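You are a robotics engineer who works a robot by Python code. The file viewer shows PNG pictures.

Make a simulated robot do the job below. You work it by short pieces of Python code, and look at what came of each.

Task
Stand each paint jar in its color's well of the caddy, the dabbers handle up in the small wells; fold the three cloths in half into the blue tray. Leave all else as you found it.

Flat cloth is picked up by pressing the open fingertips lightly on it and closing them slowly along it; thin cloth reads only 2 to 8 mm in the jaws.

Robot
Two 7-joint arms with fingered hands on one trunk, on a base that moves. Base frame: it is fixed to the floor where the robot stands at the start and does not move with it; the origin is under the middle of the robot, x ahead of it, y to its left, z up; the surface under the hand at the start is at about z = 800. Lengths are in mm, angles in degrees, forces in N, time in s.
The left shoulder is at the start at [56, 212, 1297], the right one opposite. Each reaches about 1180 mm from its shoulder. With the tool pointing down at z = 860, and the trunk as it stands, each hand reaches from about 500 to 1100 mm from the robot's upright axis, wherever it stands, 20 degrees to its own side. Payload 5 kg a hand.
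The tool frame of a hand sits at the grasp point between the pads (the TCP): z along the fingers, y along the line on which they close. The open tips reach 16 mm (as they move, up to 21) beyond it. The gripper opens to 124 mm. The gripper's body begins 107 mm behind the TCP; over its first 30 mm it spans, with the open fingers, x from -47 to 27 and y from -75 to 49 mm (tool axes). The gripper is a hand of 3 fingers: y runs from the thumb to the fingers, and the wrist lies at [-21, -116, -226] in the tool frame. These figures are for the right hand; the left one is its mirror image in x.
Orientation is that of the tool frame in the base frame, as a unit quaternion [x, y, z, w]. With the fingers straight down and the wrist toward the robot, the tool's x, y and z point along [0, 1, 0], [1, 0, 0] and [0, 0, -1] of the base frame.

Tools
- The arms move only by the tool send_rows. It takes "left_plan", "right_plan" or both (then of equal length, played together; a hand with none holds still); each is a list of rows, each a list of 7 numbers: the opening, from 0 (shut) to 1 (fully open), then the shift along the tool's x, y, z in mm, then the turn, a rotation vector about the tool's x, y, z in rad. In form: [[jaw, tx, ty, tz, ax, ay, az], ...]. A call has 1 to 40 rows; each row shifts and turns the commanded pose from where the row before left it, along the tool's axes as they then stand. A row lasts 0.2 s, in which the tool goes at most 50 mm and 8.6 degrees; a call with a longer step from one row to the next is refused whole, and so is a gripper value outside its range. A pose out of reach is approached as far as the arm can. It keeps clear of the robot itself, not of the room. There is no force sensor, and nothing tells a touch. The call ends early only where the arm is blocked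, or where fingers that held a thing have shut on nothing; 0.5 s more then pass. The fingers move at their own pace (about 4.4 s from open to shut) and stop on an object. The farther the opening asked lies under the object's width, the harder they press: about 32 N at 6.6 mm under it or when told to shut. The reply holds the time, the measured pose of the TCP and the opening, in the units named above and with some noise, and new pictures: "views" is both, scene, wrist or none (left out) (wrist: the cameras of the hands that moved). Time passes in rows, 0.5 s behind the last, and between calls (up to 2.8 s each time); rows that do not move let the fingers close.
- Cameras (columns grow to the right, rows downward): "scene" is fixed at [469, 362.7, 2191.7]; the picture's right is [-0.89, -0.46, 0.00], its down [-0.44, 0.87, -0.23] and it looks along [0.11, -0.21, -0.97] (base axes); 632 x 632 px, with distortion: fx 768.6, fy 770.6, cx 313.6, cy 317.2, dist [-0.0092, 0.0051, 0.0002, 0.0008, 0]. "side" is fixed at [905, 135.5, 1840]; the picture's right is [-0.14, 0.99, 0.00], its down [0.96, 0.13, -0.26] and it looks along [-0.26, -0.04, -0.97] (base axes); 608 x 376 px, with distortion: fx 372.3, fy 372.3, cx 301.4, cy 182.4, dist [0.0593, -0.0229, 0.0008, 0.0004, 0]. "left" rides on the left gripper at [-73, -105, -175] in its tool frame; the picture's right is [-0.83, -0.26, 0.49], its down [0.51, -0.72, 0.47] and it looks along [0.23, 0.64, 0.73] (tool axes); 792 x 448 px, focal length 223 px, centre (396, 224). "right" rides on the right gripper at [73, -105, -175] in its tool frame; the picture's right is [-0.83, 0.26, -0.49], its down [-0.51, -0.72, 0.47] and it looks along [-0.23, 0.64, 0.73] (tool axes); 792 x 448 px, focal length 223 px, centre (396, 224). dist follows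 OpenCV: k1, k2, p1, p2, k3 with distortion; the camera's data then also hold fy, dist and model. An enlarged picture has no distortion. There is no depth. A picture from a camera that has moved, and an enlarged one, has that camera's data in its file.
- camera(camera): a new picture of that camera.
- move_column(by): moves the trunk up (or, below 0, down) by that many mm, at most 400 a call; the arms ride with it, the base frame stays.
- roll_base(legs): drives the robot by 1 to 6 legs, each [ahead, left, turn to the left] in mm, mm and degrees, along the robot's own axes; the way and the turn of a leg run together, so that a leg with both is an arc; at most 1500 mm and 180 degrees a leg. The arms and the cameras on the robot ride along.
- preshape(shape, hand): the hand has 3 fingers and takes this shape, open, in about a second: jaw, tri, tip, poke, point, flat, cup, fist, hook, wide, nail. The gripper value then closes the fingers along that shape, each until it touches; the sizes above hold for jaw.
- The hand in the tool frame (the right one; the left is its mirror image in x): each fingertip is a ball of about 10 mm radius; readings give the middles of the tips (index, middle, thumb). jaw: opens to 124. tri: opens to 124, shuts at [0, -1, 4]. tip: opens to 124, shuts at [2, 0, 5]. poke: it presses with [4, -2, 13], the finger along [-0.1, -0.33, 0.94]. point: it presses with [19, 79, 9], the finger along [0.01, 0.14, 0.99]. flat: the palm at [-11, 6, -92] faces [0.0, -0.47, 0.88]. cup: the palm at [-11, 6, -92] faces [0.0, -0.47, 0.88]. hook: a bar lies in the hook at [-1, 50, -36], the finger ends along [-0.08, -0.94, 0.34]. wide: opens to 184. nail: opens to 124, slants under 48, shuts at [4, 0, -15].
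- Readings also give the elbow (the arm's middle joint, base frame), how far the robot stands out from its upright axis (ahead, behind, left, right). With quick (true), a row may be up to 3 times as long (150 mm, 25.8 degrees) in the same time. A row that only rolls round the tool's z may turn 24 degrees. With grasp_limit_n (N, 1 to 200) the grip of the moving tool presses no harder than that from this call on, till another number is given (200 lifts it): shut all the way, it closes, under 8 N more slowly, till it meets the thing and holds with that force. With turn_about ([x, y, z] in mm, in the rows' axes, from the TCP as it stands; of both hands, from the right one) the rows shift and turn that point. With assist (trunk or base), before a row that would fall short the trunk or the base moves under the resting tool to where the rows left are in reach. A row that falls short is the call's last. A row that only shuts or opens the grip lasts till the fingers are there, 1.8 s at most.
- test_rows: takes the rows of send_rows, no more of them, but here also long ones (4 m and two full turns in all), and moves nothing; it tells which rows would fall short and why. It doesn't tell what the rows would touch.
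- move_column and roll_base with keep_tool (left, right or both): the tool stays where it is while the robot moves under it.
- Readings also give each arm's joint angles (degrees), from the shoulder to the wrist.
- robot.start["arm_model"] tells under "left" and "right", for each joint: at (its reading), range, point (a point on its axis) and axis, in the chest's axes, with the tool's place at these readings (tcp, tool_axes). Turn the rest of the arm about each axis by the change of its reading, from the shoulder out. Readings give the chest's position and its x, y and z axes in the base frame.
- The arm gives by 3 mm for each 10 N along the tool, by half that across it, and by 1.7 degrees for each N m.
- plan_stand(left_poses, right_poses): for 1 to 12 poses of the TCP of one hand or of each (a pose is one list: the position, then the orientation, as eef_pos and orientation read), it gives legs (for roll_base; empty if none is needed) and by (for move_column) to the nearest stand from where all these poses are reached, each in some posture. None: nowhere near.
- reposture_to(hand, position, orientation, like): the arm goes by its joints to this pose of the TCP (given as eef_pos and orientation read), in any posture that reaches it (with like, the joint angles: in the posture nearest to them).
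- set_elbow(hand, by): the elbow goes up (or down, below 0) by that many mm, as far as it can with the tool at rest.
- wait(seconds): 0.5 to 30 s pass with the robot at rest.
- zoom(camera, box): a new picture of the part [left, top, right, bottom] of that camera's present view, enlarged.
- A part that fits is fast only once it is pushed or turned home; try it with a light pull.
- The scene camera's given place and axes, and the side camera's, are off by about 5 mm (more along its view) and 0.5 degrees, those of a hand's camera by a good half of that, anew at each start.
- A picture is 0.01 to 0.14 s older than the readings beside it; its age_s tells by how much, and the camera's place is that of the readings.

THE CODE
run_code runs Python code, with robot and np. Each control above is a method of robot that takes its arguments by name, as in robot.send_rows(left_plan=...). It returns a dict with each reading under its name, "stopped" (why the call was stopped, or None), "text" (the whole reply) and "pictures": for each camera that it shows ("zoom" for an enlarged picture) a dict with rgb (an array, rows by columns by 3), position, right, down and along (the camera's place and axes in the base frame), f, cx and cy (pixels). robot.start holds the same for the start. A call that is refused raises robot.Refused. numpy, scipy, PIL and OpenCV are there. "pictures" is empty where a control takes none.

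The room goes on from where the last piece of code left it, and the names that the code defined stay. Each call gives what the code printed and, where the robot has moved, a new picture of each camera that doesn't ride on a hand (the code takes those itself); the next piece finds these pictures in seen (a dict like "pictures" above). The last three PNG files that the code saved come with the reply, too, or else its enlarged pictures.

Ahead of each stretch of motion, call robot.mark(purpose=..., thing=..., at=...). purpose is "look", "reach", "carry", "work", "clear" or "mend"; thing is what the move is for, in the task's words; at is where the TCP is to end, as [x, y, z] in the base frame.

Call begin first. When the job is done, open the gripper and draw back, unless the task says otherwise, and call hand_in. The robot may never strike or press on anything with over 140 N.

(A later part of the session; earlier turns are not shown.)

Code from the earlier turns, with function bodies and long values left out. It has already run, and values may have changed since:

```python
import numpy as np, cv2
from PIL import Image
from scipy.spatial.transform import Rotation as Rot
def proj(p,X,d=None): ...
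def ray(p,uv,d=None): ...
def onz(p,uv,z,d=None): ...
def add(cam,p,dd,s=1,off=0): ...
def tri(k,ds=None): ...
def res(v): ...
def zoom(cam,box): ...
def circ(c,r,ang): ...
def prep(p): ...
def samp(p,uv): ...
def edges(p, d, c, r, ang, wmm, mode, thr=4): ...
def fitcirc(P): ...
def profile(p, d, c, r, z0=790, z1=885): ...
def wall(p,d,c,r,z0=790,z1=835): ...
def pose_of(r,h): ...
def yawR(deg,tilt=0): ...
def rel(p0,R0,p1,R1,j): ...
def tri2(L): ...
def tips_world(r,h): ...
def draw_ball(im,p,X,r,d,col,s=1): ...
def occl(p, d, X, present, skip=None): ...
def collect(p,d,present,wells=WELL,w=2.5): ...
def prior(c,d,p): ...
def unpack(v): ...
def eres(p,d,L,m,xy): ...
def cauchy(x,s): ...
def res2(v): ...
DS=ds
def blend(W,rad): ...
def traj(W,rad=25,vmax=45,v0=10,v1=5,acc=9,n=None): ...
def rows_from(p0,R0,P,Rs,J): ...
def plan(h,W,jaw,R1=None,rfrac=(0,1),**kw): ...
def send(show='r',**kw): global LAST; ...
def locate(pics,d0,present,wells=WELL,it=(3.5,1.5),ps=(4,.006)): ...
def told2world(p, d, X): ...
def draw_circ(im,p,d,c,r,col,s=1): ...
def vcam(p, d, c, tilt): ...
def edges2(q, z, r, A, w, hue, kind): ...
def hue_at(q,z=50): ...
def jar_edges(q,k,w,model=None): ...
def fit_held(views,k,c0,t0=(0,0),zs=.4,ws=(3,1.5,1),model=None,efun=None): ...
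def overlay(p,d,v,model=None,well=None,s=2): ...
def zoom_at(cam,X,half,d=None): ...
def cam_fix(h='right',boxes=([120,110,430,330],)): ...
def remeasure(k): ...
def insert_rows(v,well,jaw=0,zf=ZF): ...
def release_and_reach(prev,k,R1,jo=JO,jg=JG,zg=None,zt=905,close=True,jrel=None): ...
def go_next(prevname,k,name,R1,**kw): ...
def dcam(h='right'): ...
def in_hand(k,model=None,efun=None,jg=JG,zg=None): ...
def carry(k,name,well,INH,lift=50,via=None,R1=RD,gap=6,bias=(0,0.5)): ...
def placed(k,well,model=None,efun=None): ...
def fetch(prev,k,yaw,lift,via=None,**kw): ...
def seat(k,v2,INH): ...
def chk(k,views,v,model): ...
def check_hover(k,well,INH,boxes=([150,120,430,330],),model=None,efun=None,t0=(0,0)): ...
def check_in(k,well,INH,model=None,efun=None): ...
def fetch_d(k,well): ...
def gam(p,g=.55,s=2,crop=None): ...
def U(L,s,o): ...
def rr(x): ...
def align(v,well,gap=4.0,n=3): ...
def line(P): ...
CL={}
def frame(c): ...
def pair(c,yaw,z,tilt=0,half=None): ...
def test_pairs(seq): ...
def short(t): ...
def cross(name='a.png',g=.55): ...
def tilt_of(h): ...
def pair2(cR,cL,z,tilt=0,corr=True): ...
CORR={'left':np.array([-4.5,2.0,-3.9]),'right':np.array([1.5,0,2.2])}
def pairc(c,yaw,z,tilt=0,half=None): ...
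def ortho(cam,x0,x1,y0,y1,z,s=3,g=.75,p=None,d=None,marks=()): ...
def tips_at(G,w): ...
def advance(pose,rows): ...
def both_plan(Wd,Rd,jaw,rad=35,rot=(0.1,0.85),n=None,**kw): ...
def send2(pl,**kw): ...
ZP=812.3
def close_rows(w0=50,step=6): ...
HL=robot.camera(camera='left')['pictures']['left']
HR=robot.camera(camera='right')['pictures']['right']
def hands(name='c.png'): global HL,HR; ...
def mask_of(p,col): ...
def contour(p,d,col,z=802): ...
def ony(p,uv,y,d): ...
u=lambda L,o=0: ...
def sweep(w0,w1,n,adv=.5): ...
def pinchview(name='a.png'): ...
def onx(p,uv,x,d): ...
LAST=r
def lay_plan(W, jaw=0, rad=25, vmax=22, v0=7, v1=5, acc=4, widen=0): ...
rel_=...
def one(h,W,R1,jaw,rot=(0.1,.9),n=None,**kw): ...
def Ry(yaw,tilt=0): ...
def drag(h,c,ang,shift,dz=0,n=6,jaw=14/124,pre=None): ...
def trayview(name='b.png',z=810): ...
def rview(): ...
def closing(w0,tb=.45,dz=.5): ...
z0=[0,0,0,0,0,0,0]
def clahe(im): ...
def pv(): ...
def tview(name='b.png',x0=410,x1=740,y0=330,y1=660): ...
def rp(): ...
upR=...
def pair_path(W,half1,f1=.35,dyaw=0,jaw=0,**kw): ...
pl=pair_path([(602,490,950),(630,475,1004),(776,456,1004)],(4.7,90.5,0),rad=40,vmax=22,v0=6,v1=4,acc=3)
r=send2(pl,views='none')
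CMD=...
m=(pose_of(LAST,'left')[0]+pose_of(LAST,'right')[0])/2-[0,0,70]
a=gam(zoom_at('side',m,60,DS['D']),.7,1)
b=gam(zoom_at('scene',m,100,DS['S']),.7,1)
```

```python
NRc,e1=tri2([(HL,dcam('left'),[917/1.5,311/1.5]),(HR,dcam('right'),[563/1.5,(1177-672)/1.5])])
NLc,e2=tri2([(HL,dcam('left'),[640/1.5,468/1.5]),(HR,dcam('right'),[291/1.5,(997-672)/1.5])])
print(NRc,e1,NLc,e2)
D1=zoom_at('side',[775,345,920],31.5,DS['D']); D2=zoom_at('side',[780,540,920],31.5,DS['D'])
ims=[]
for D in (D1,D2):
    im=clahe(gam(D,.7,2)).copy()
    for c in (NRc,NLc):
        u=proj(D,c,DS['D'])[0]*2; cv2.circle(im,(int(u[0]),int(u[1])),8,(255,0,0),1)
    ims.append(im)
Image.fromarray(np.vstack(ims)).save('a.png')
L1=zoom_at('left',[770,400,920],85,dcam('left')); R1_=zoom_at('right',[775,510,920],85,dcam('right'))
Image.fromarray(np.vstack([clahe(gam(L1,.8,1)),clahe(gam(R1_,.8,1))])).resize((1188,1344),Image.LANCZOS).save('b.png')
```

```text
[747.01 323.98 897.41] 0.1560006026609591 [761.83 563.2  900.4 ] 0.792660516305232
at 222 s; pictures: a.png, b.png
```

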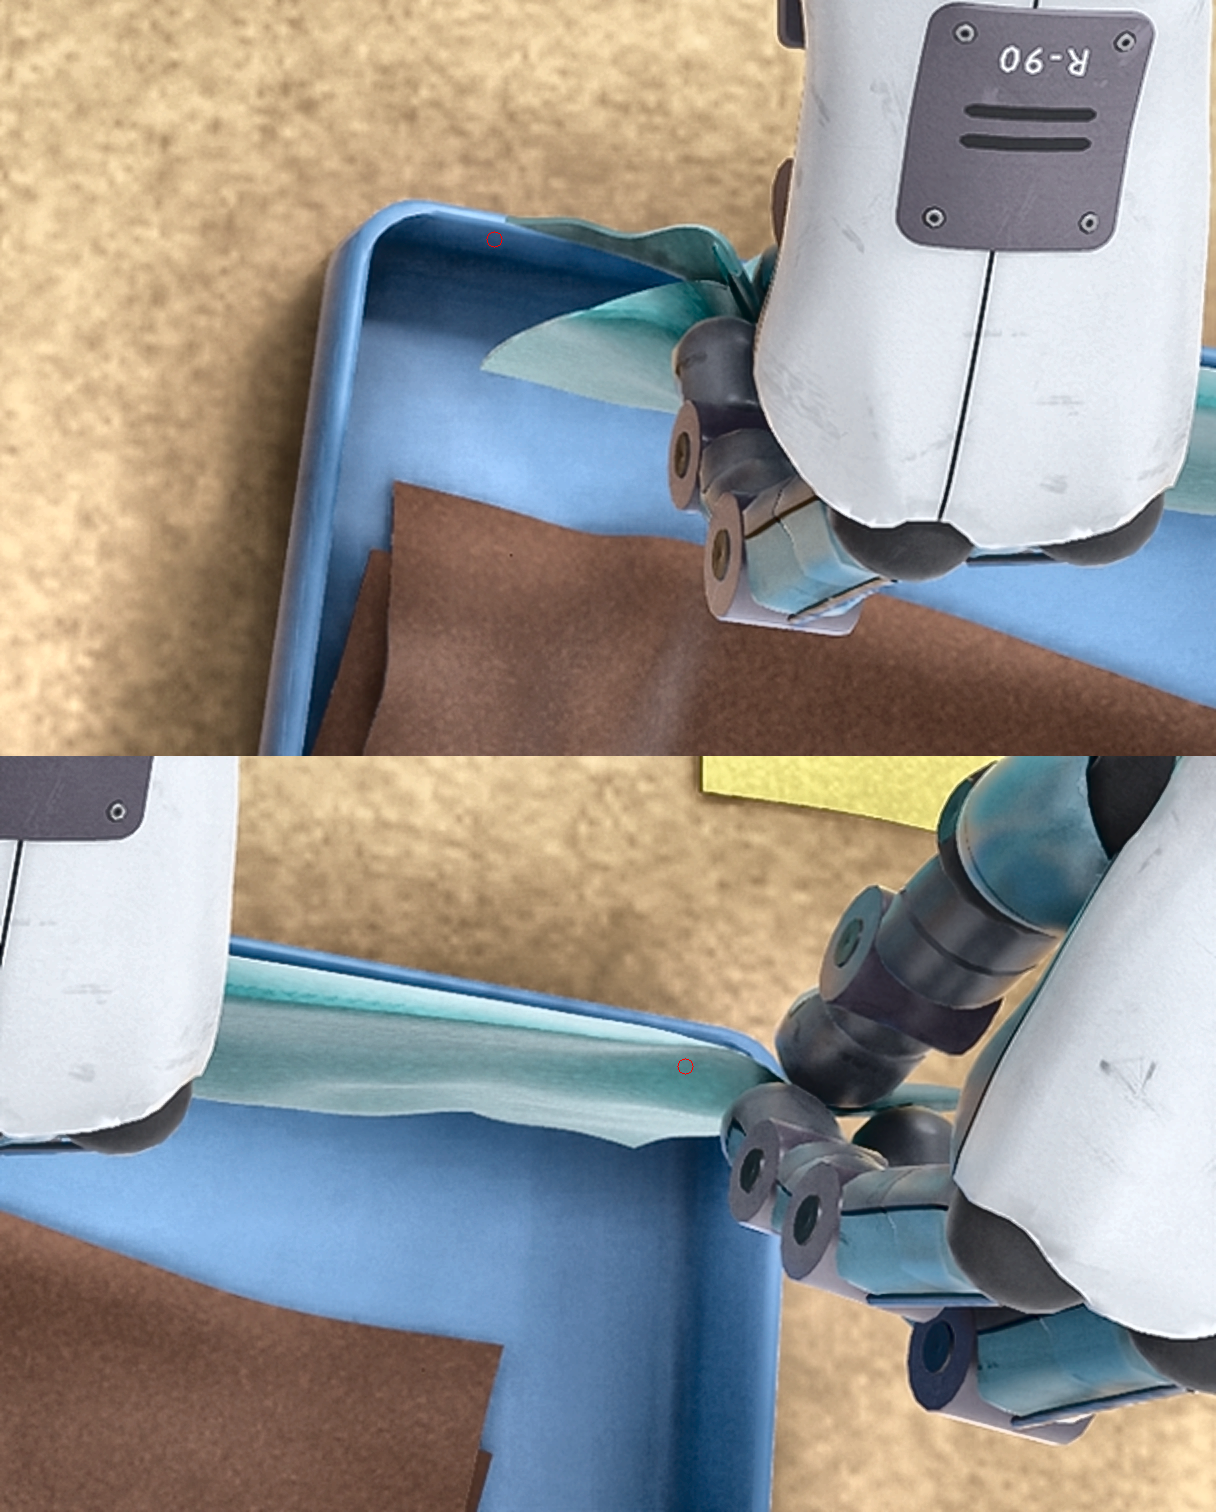

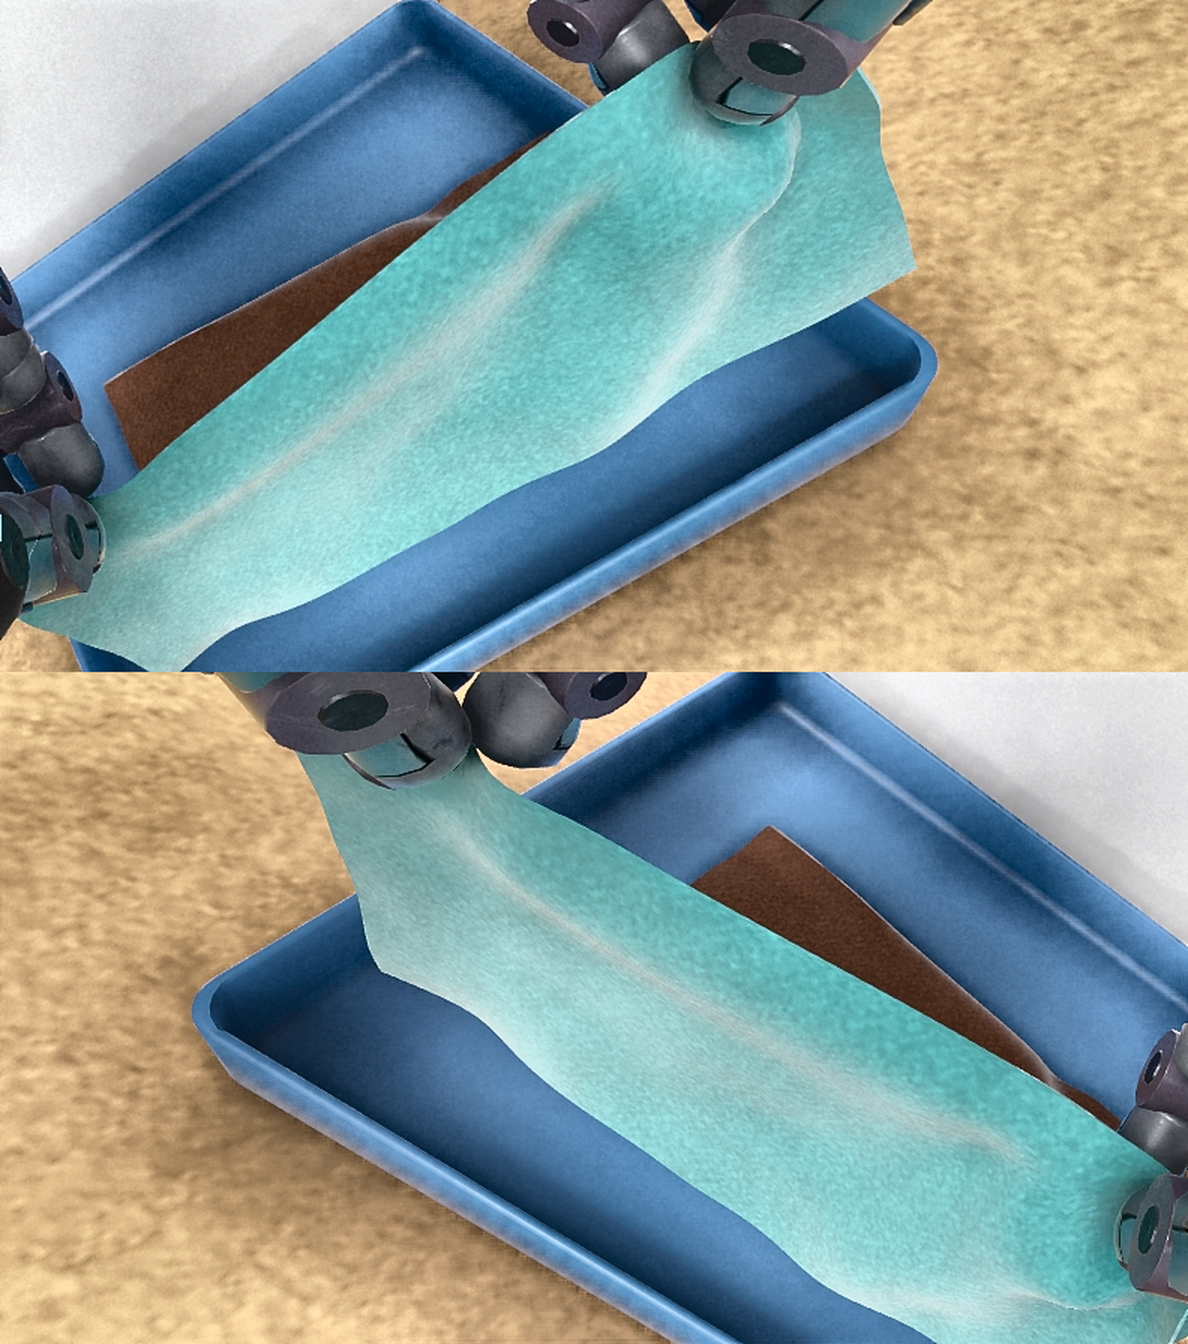

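```python
pl=lay_plan([(784,461,975,-3,0),(787,462,935,-3.5,-2),(808,461,908,-4,-7),(856,459,868,-4,-15),(903,456,843,-4,-22)],widen=5,rad=20,vmax=20,v0=7,v1=5,acc=4)
print(short(robot.test_rows(**pl)['text']))
robot.mark(purpose='work',thing='teal cloth',at=[898,363,845])
r=send2(pl,views='none')
if r['stopped']: CMD={h:pose_of(LAST,h) for h in CMD}
hands(); trayview()
```

```text
from [ 776.  456. 1004.] -2.9729110836320958 -0.17669978029948807 14 rows
every row is in reach
left t 225.5 [904.1, 550.9, 839.2] [0.744, 0.638, -0.14, -0.137] w 5.5 [[-8.2, 9.7, 4.4], [15.1, 8.5, 3.7], [-1.4, -8.4, 1.9]] elb [478.0, 750.0, 1086.1] stopped: None
right t 225.5 [897.1, 364.5, 844.9] [0.676, 0.713, -0.119, -0.146] w 2.0 [[8.3, 10.6, 5.0], [-15.0, 7.1, 2.9], [1.6, -6.5, 2.6]] elb [506.0, 110.0, 1206.9] stopped: None
   left measured - commanded [-0.9  0.   0.1] turn [ 0.13  0.05 -0.03]
   right measured - commanded [-0.9  1.4 -0.3] turn [ 0.17  0.09 -0.1 ]
at 225 s; pictures: scene, side, c.png, b.png
```

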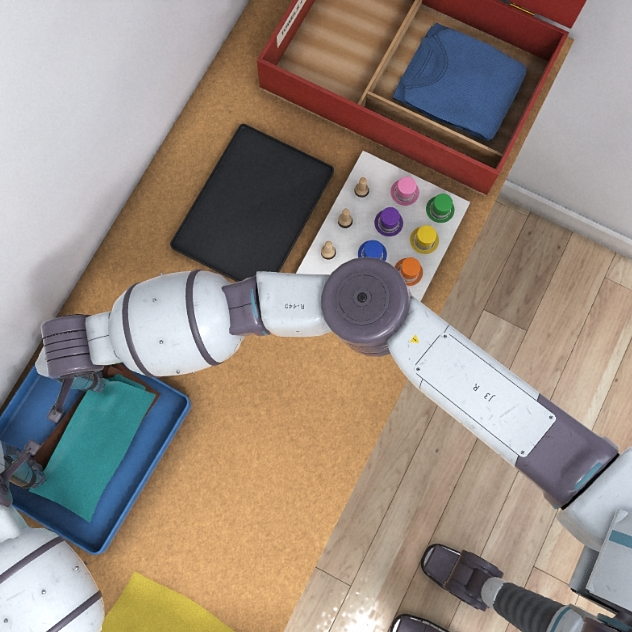

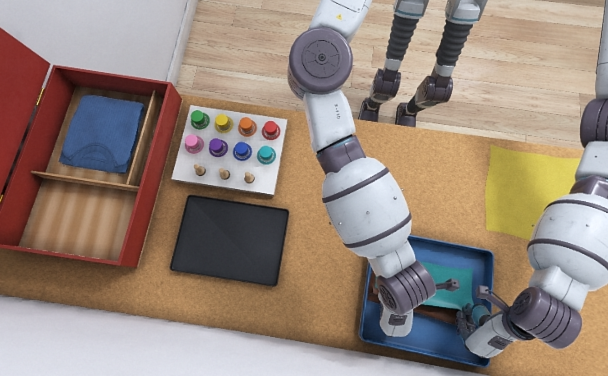

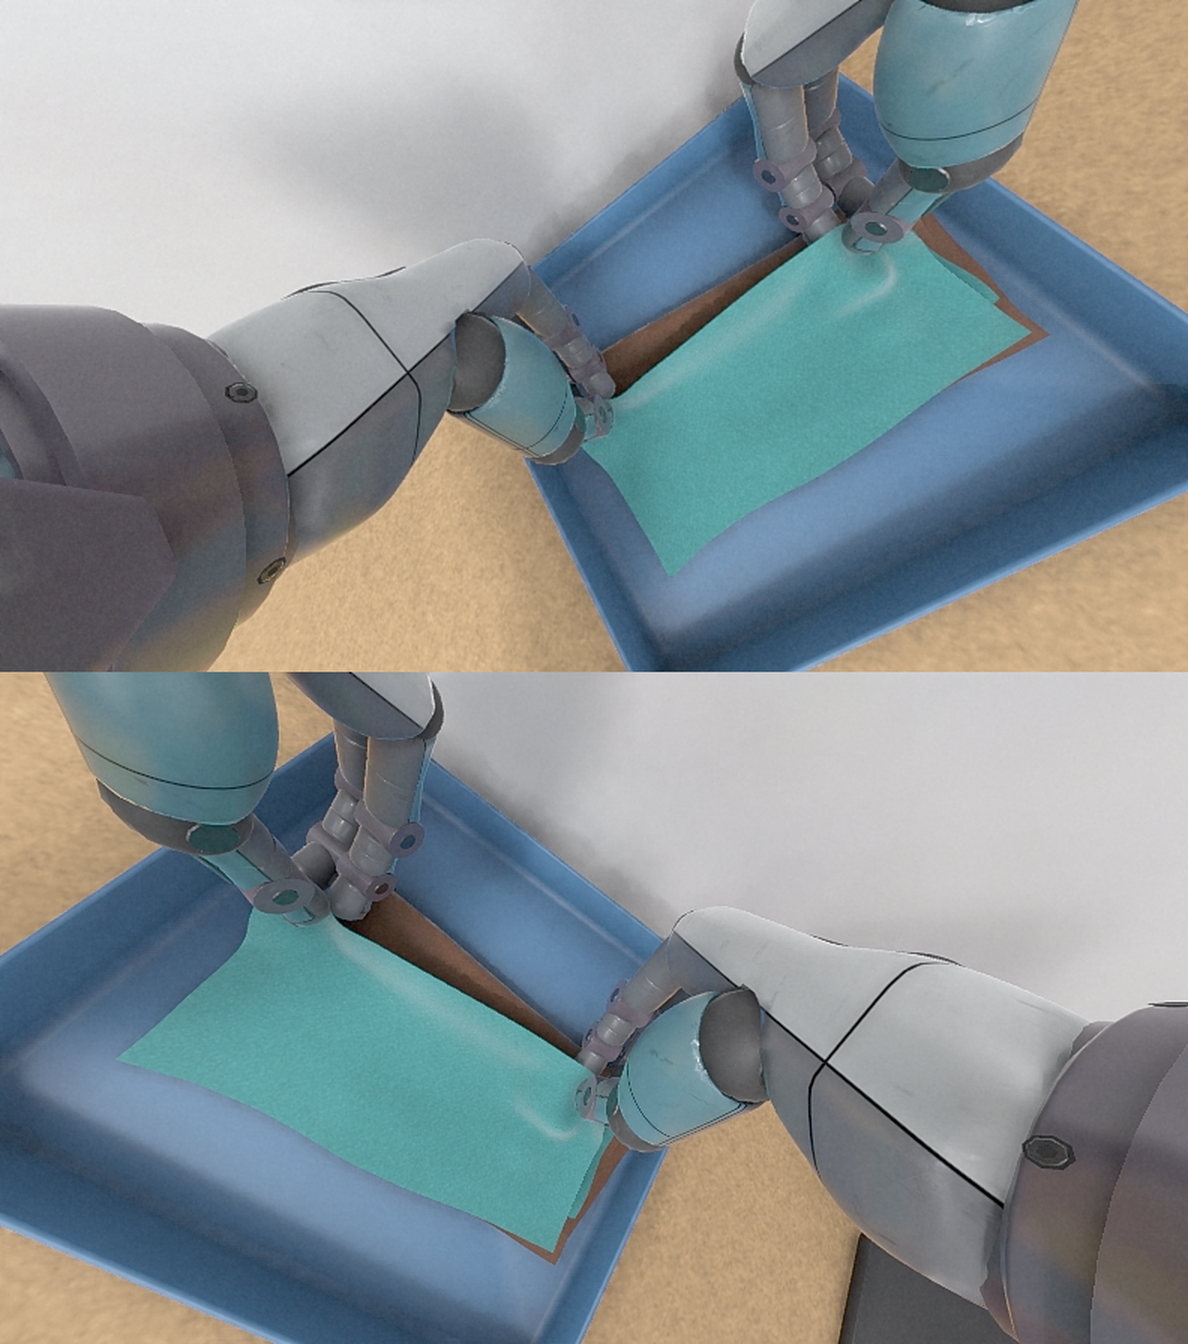

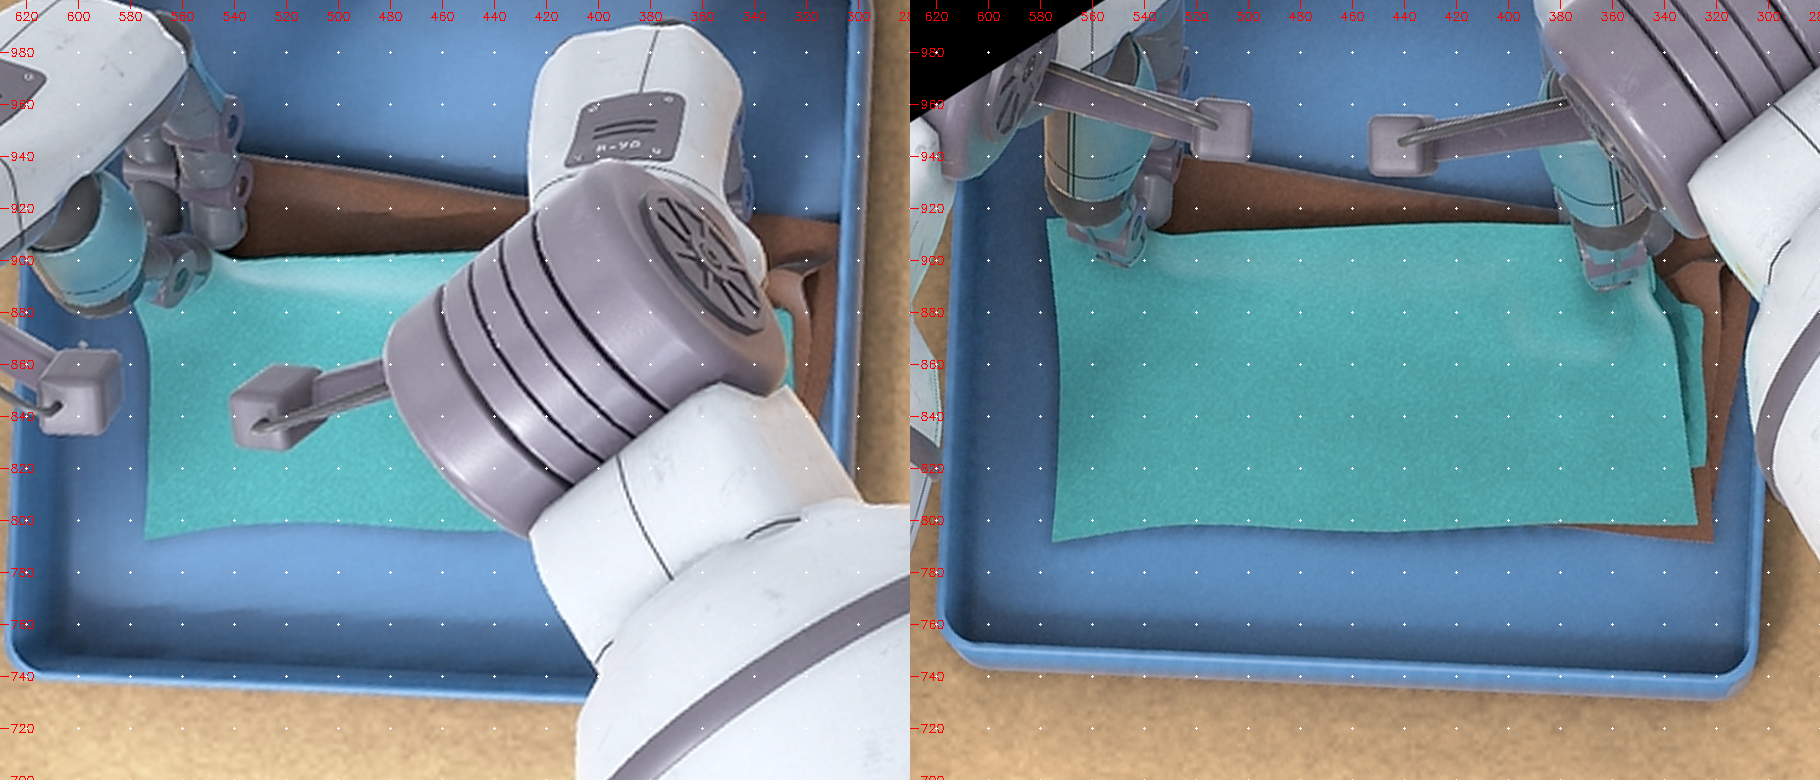

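```python
a=clahe(gam(zoom_at('scene',[860,345,815],53,DS['S']),.7,1)); b=clahe(gam(zoom_at('scene',[860,560,815],53,DS['S']),.7,1))
Image.fromarray(np.hstack([a,b])).resize((1800,900),Image.LANCZOS).save('a.png')
a=clahe(gam(zoom_at('left',[865,345,820],45,dcam('left')),.7,1)); b=clahe(gam(zoom_at('right',[850,560,815],60,dcam('right')),.7,1))
Image.fromarray(np.vstack([a,b])).resize((1188,1344),Image.LANCZOS).save('b.png')
a=clahe(gam(zoom_at('left',[820,540,810],75,dcam('left')),.7,1)); b=clahe(gam(zoom_at('right',[835,345,815],60,dcam('right')),.7,1))
Image.fromarray(np.vstack([a,b])).resize((1188,1344),Image.LANCZOS).save('c.png')
```

```text
at 225 s; pictures: a.png, b.png, c.png
```

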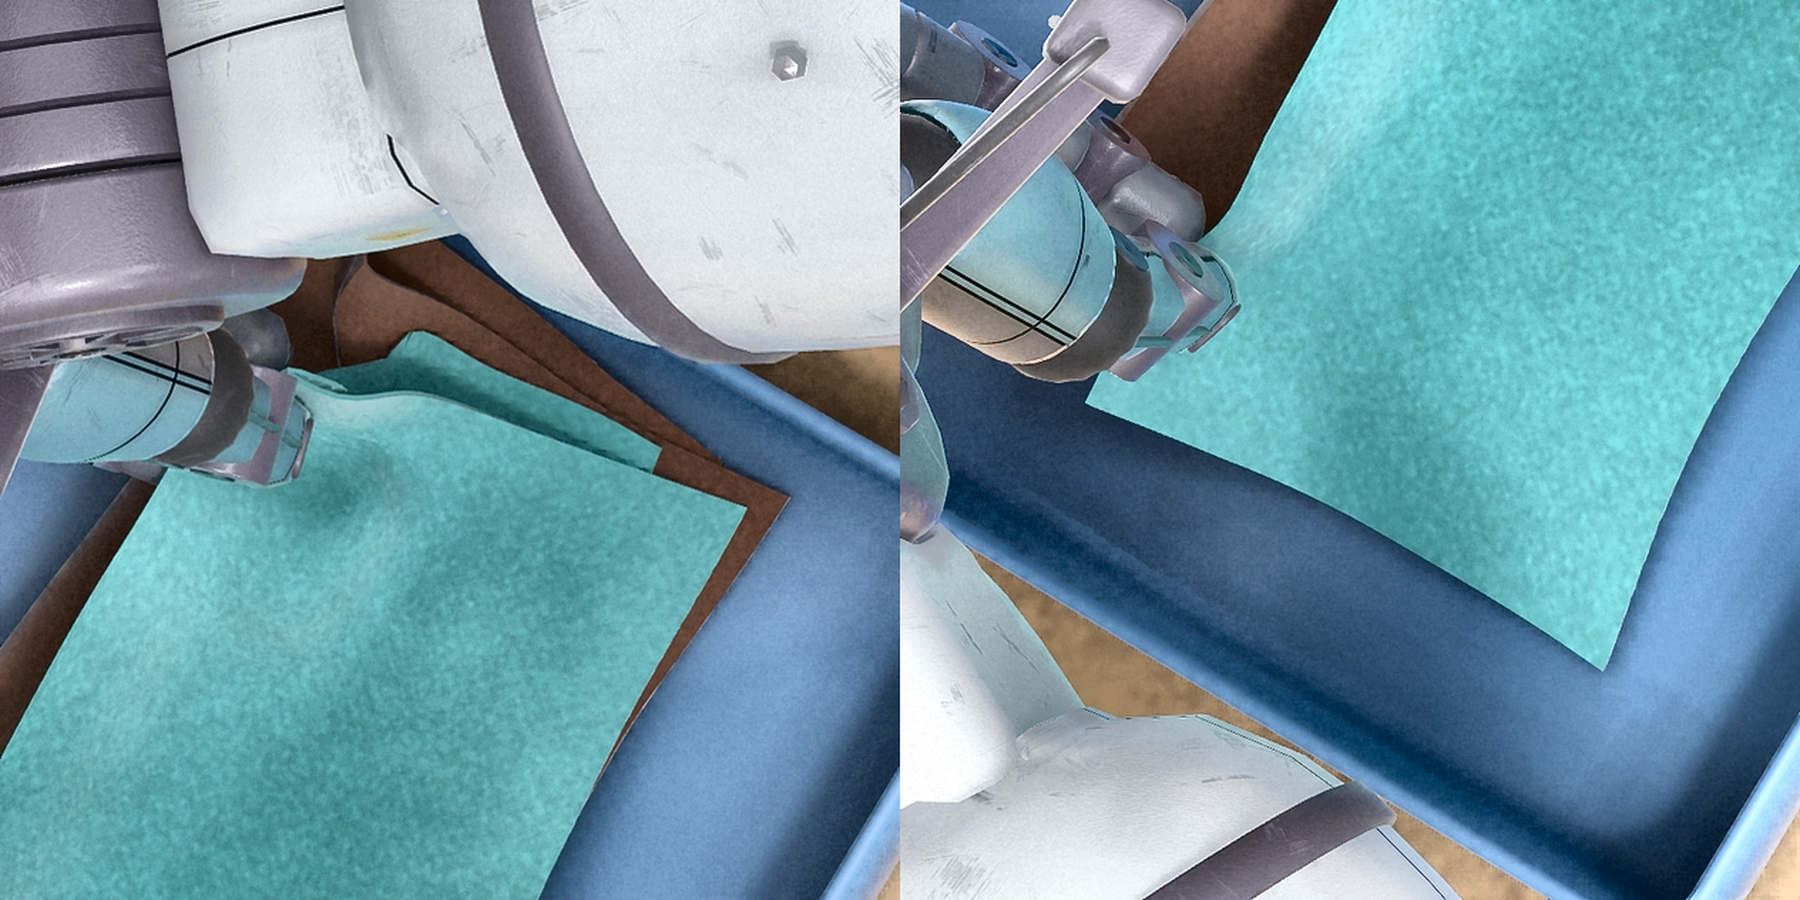

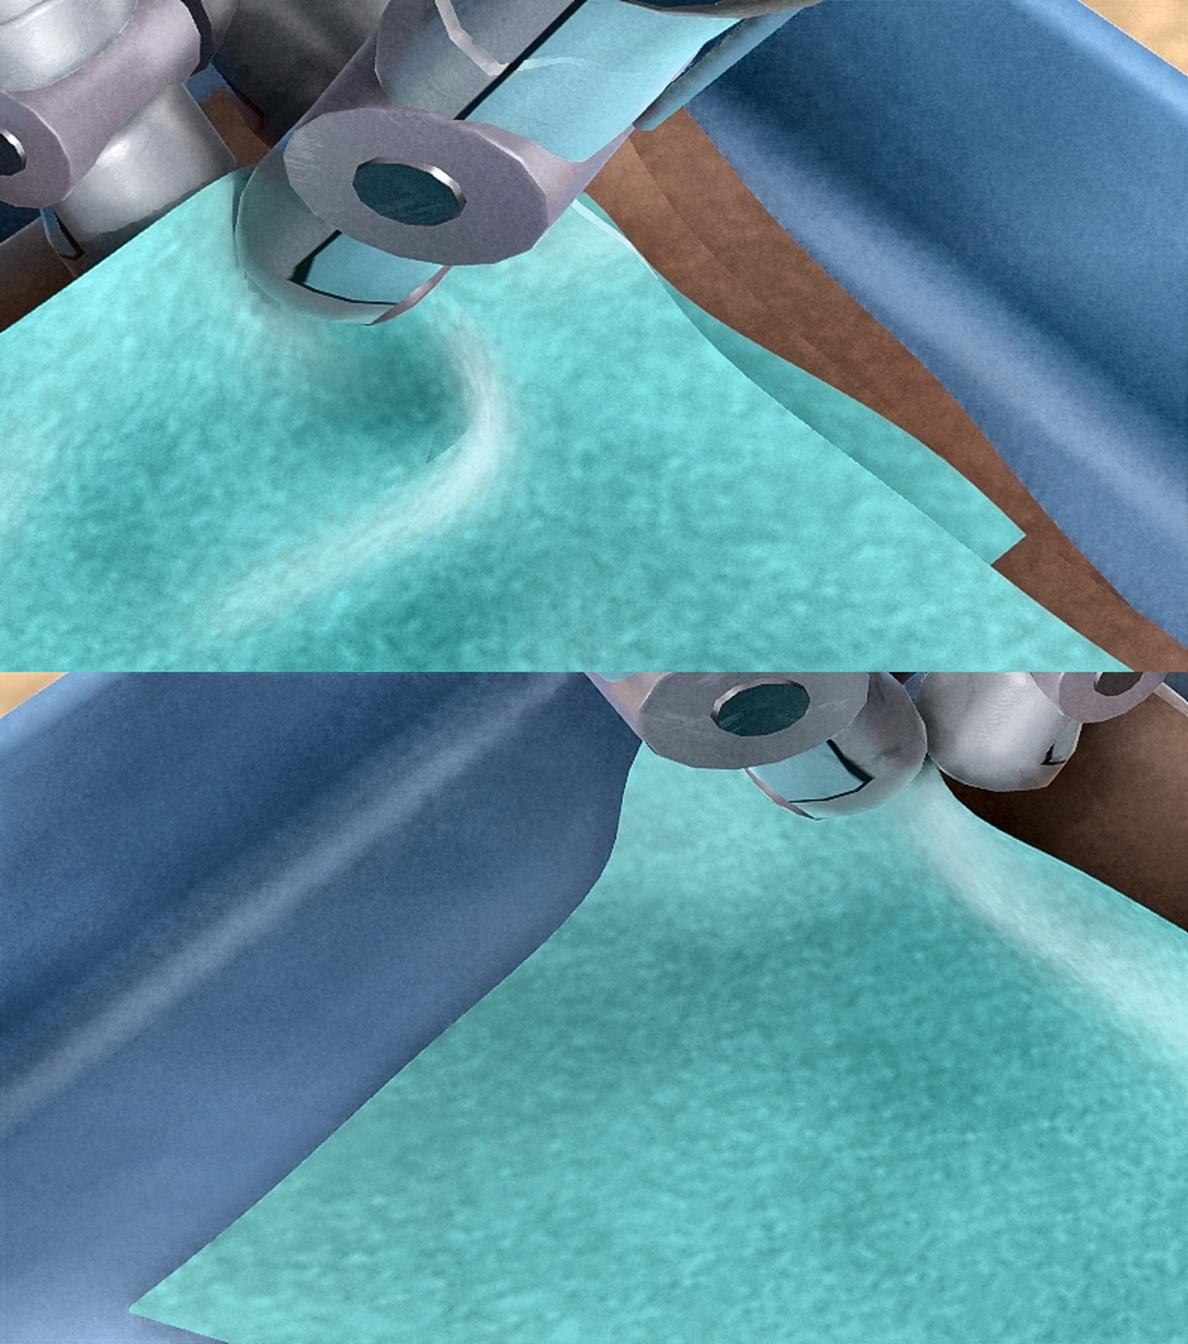

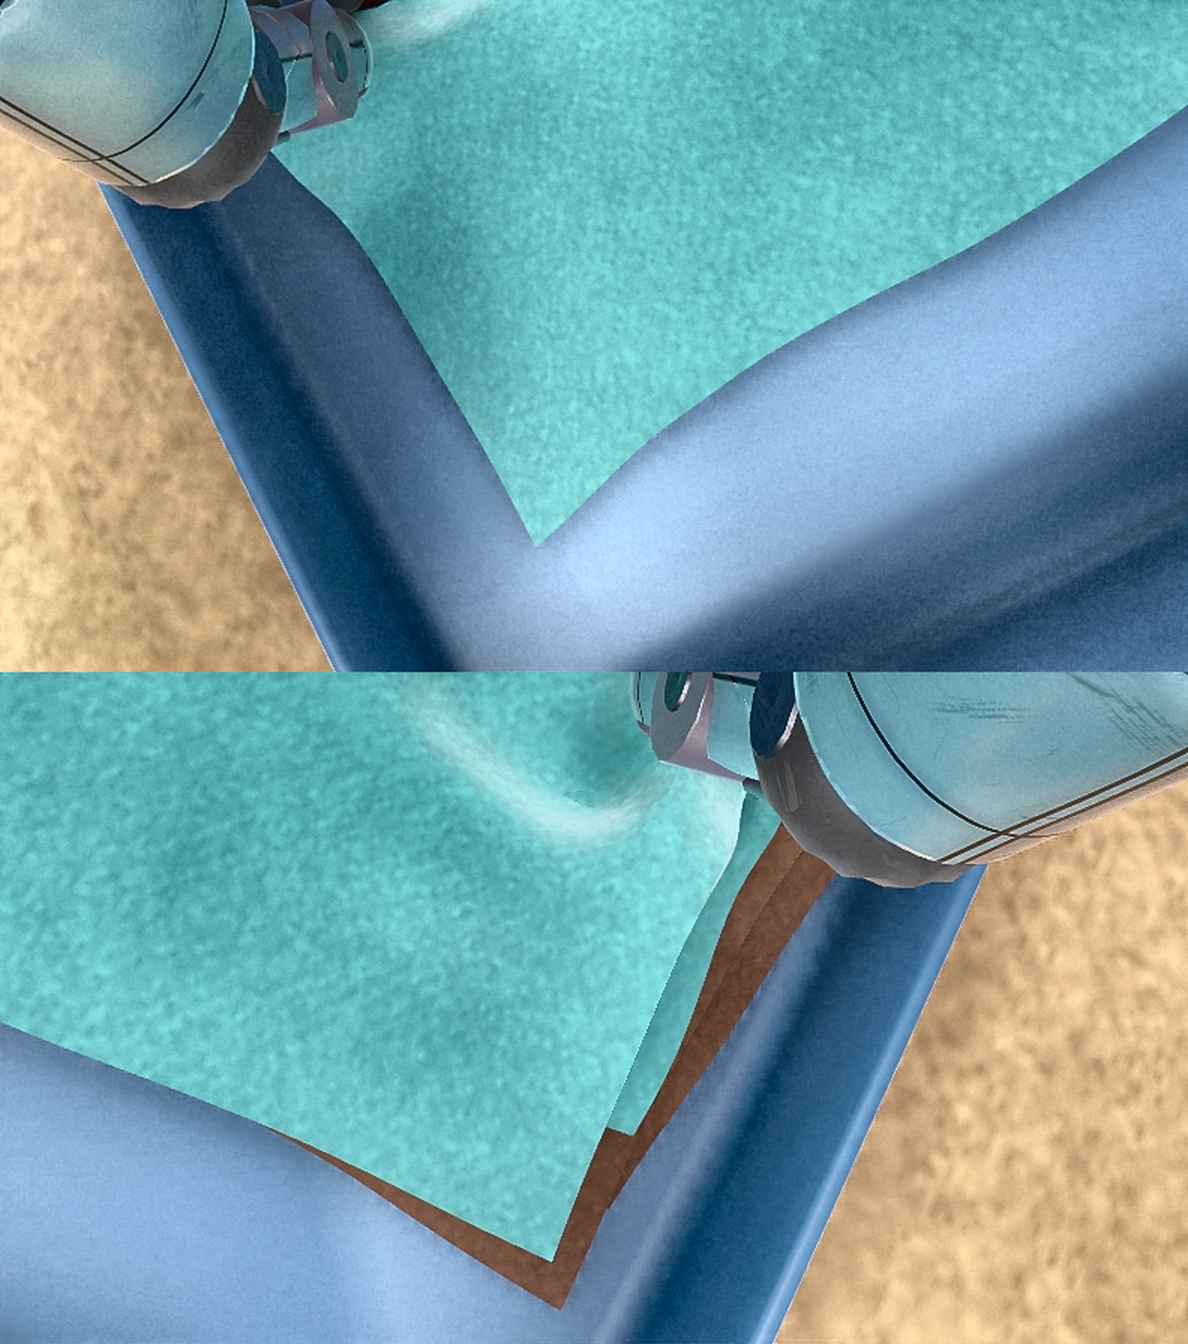

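```python
pl={}
for h,dx in (('left',4),('right',9)):
    e=CMD[h]; rows=rows_from(*e,[e[0]+[dx*.5,0,-.5],e[0]+[dx,0,-1]],[e[1]]*2,[0,0])+[list(x) for x in rel_]
    pl[h+'_plan']=rows; print(advance(e,rows)[0])
print(short(robot.test_rows(**pl)['text']))
# reach of the yellow cloth from this stand
print(CL)
ty=pair2((559,646),(564.5,834),ZP); hv=pair2((559,646),(564.5,834),1003); mid=pair2((700,500),(705,690),930)
print(short(test_pairs([mid,ty,hv,pairc((776,456),-3,1004,0,92)])))
```

```text
[914.   551.94 889.09]
[910.99 360.97 895.24]
every row is in reach
{'brown': array([[428.53,  49.36],
       [435.05, 298.2 ],
       [683.06, 290.07],
       [676.83,  43.96]]), 'teal': array([[430.66, 336.59],
       [436.48, 584.11],
       [686.88, 574.66],
       [680.61, 328.41]]), 'yellow': array([[434.57, 620.98],
       [439.54, 868.13],
       [689.62, 859.51],
       [682.43, 612.29]])}
every row is in reach
at 225 s; pictures: scene, side
```

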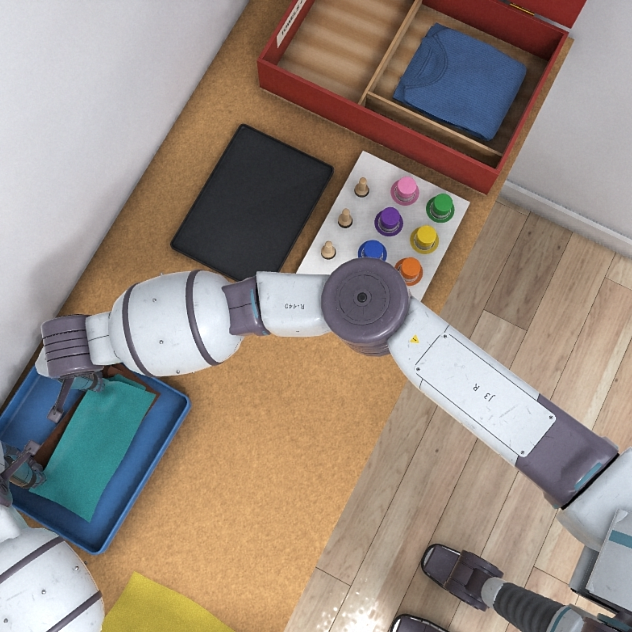

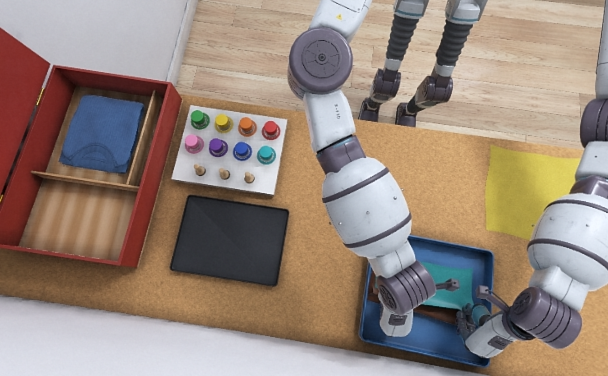

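```python
robot.mark(purpose='clear',thing='teal cloth',at=[911,361,895])
r=send2(pl,views='none')
hands(); trayview()
```

```text
left t 227.7 [913.7, 552.5, 889.0] [0.744, 0.639, -0.139, -0.136] w 27.8 [[-8.0, 24.1, 5.1], [15.4, 25.4, 4.4], [0.4, -25.8, 3.4]] elb [487.9, 753.0, 1112.0] stopped: None
right t 227.7 [910.4, 360.0, 896.0] [0.676, 0.713, -0.118, -0.144] w 28.9 [[9.3, 24.6, 5.1], [-14.9, 24.0, 4.5], [-0.6, -26.6, 2.9]] elb [510.0, 110.0, 1236.0] stopped: None
   left measured - commanded [-0.3   0.56 -0.09] turn [-0.04  0.05 -0.11]
   right measured - commanded [-0.59 -0.97  0.76] turn [-0.07  0.01 -0.09]
at 228 s; pictures: scene, side, c.png, b.png
```

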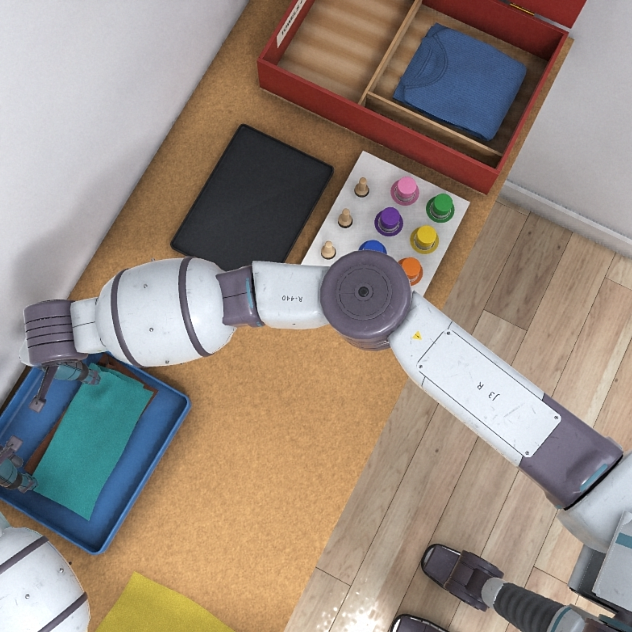

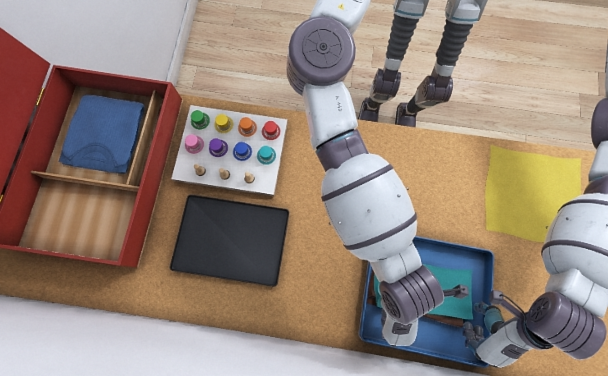

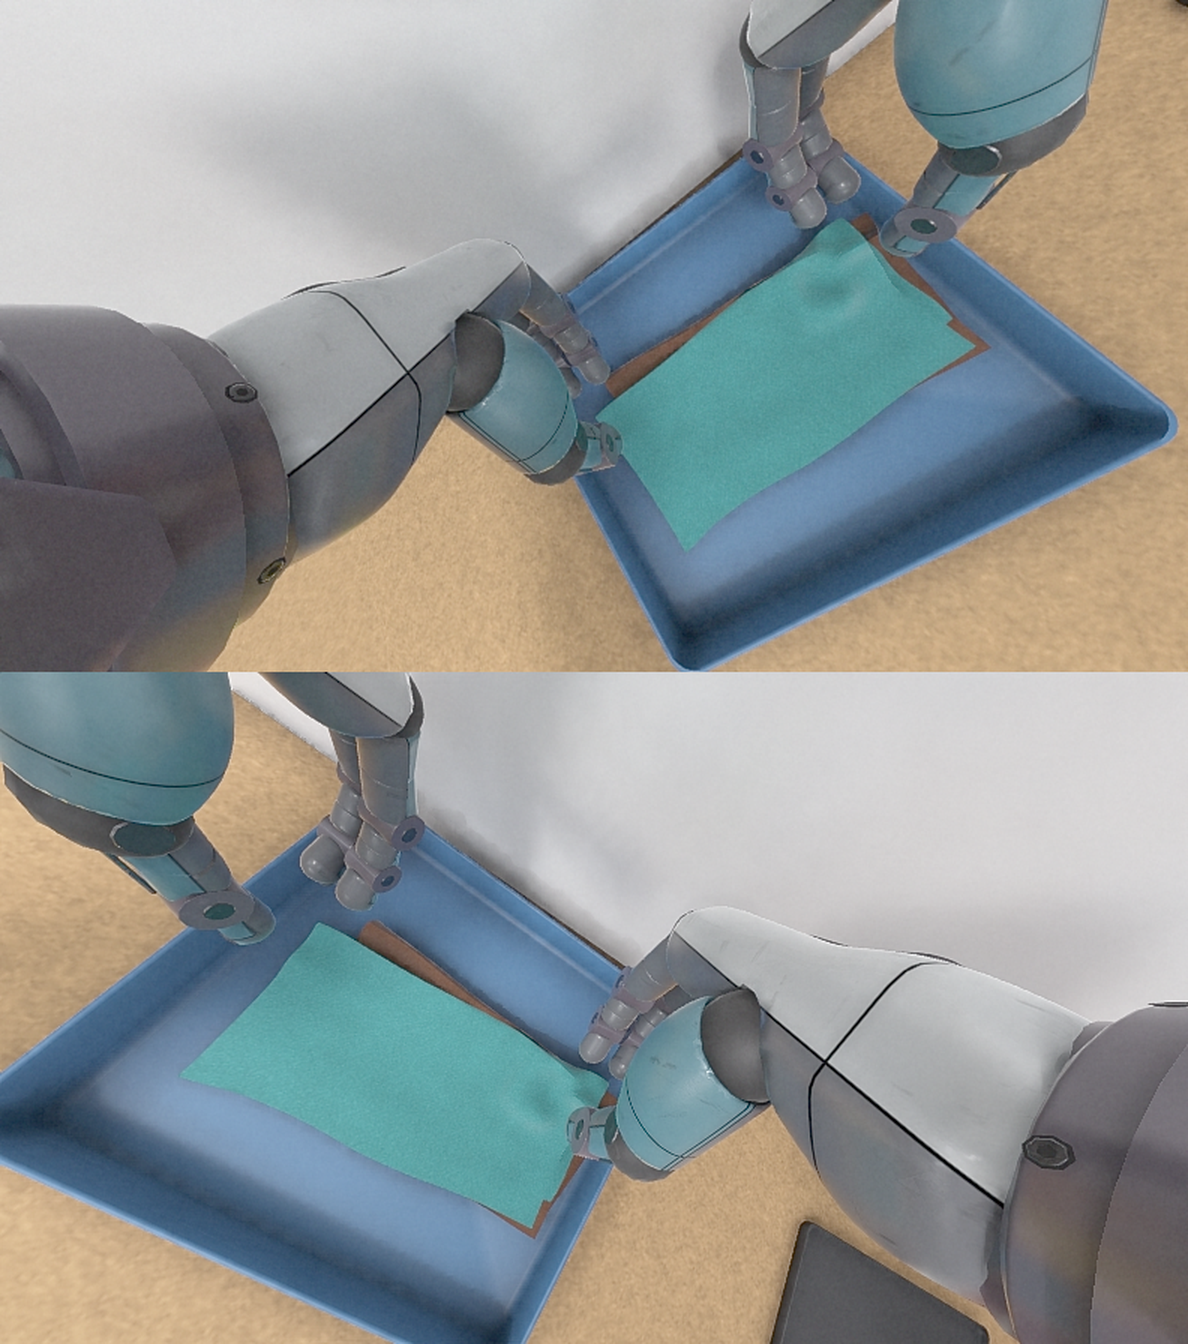

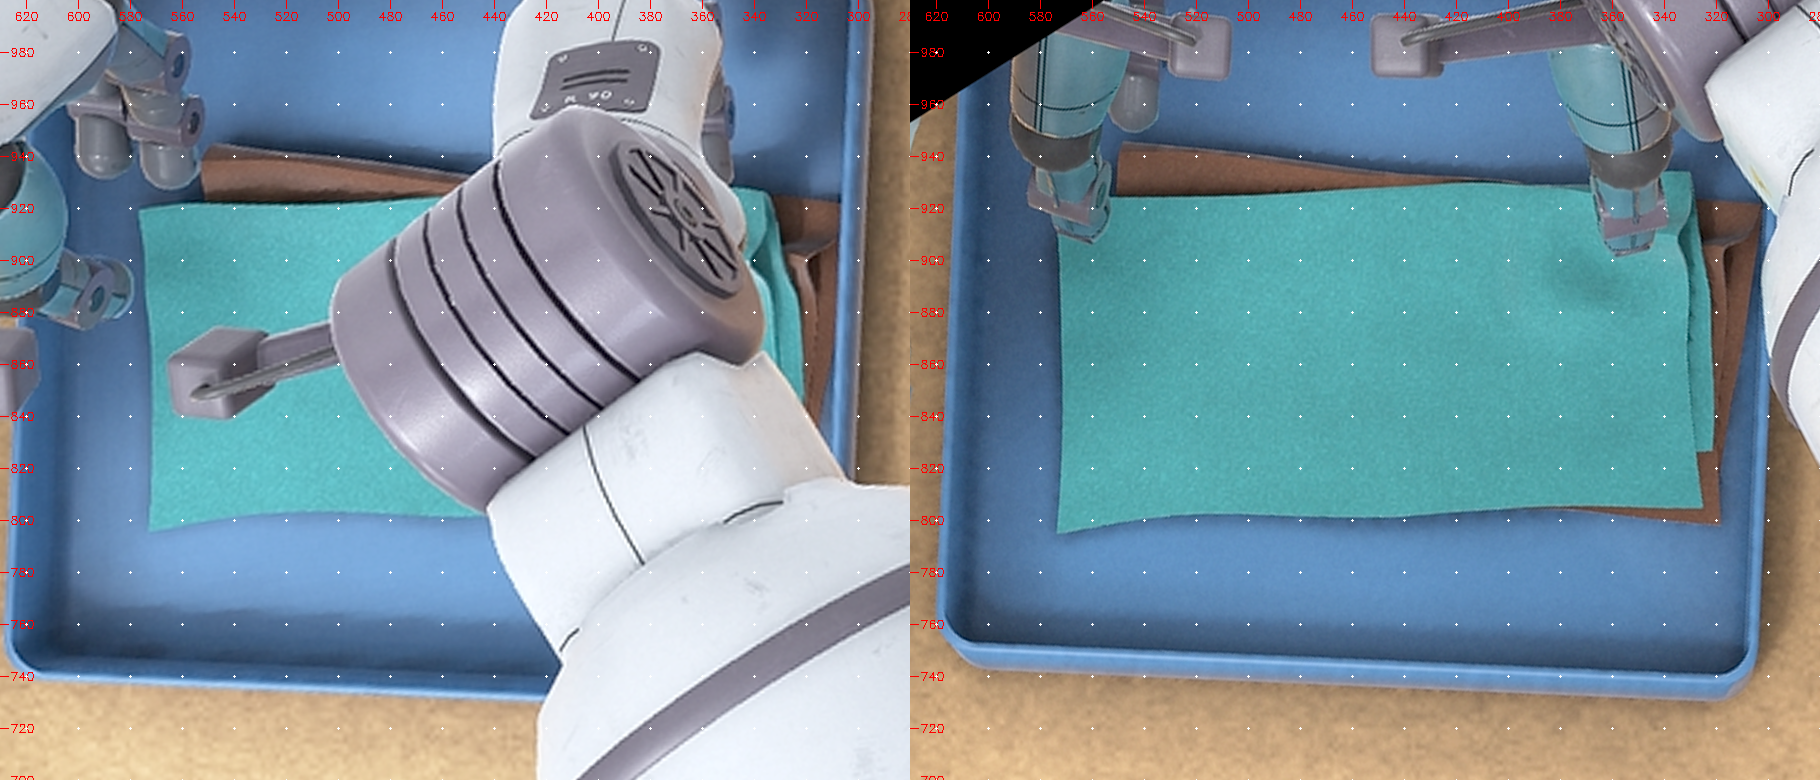

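```python
a=ortho('side',410,720,585,900,802,s=2.8,marks=[(559,646),(564.5,834)])
p0=robot.start['pictures']['side']
b=ortho('side',410,720,585,900,802,s=2.8,p=p0,d=DS['D'],marks=[(559,646),(564.5,834)])
Image.fromarray(np.hstack([a,b])).save('a.png')
```

```text
at 228 s; pictures: a.png
```

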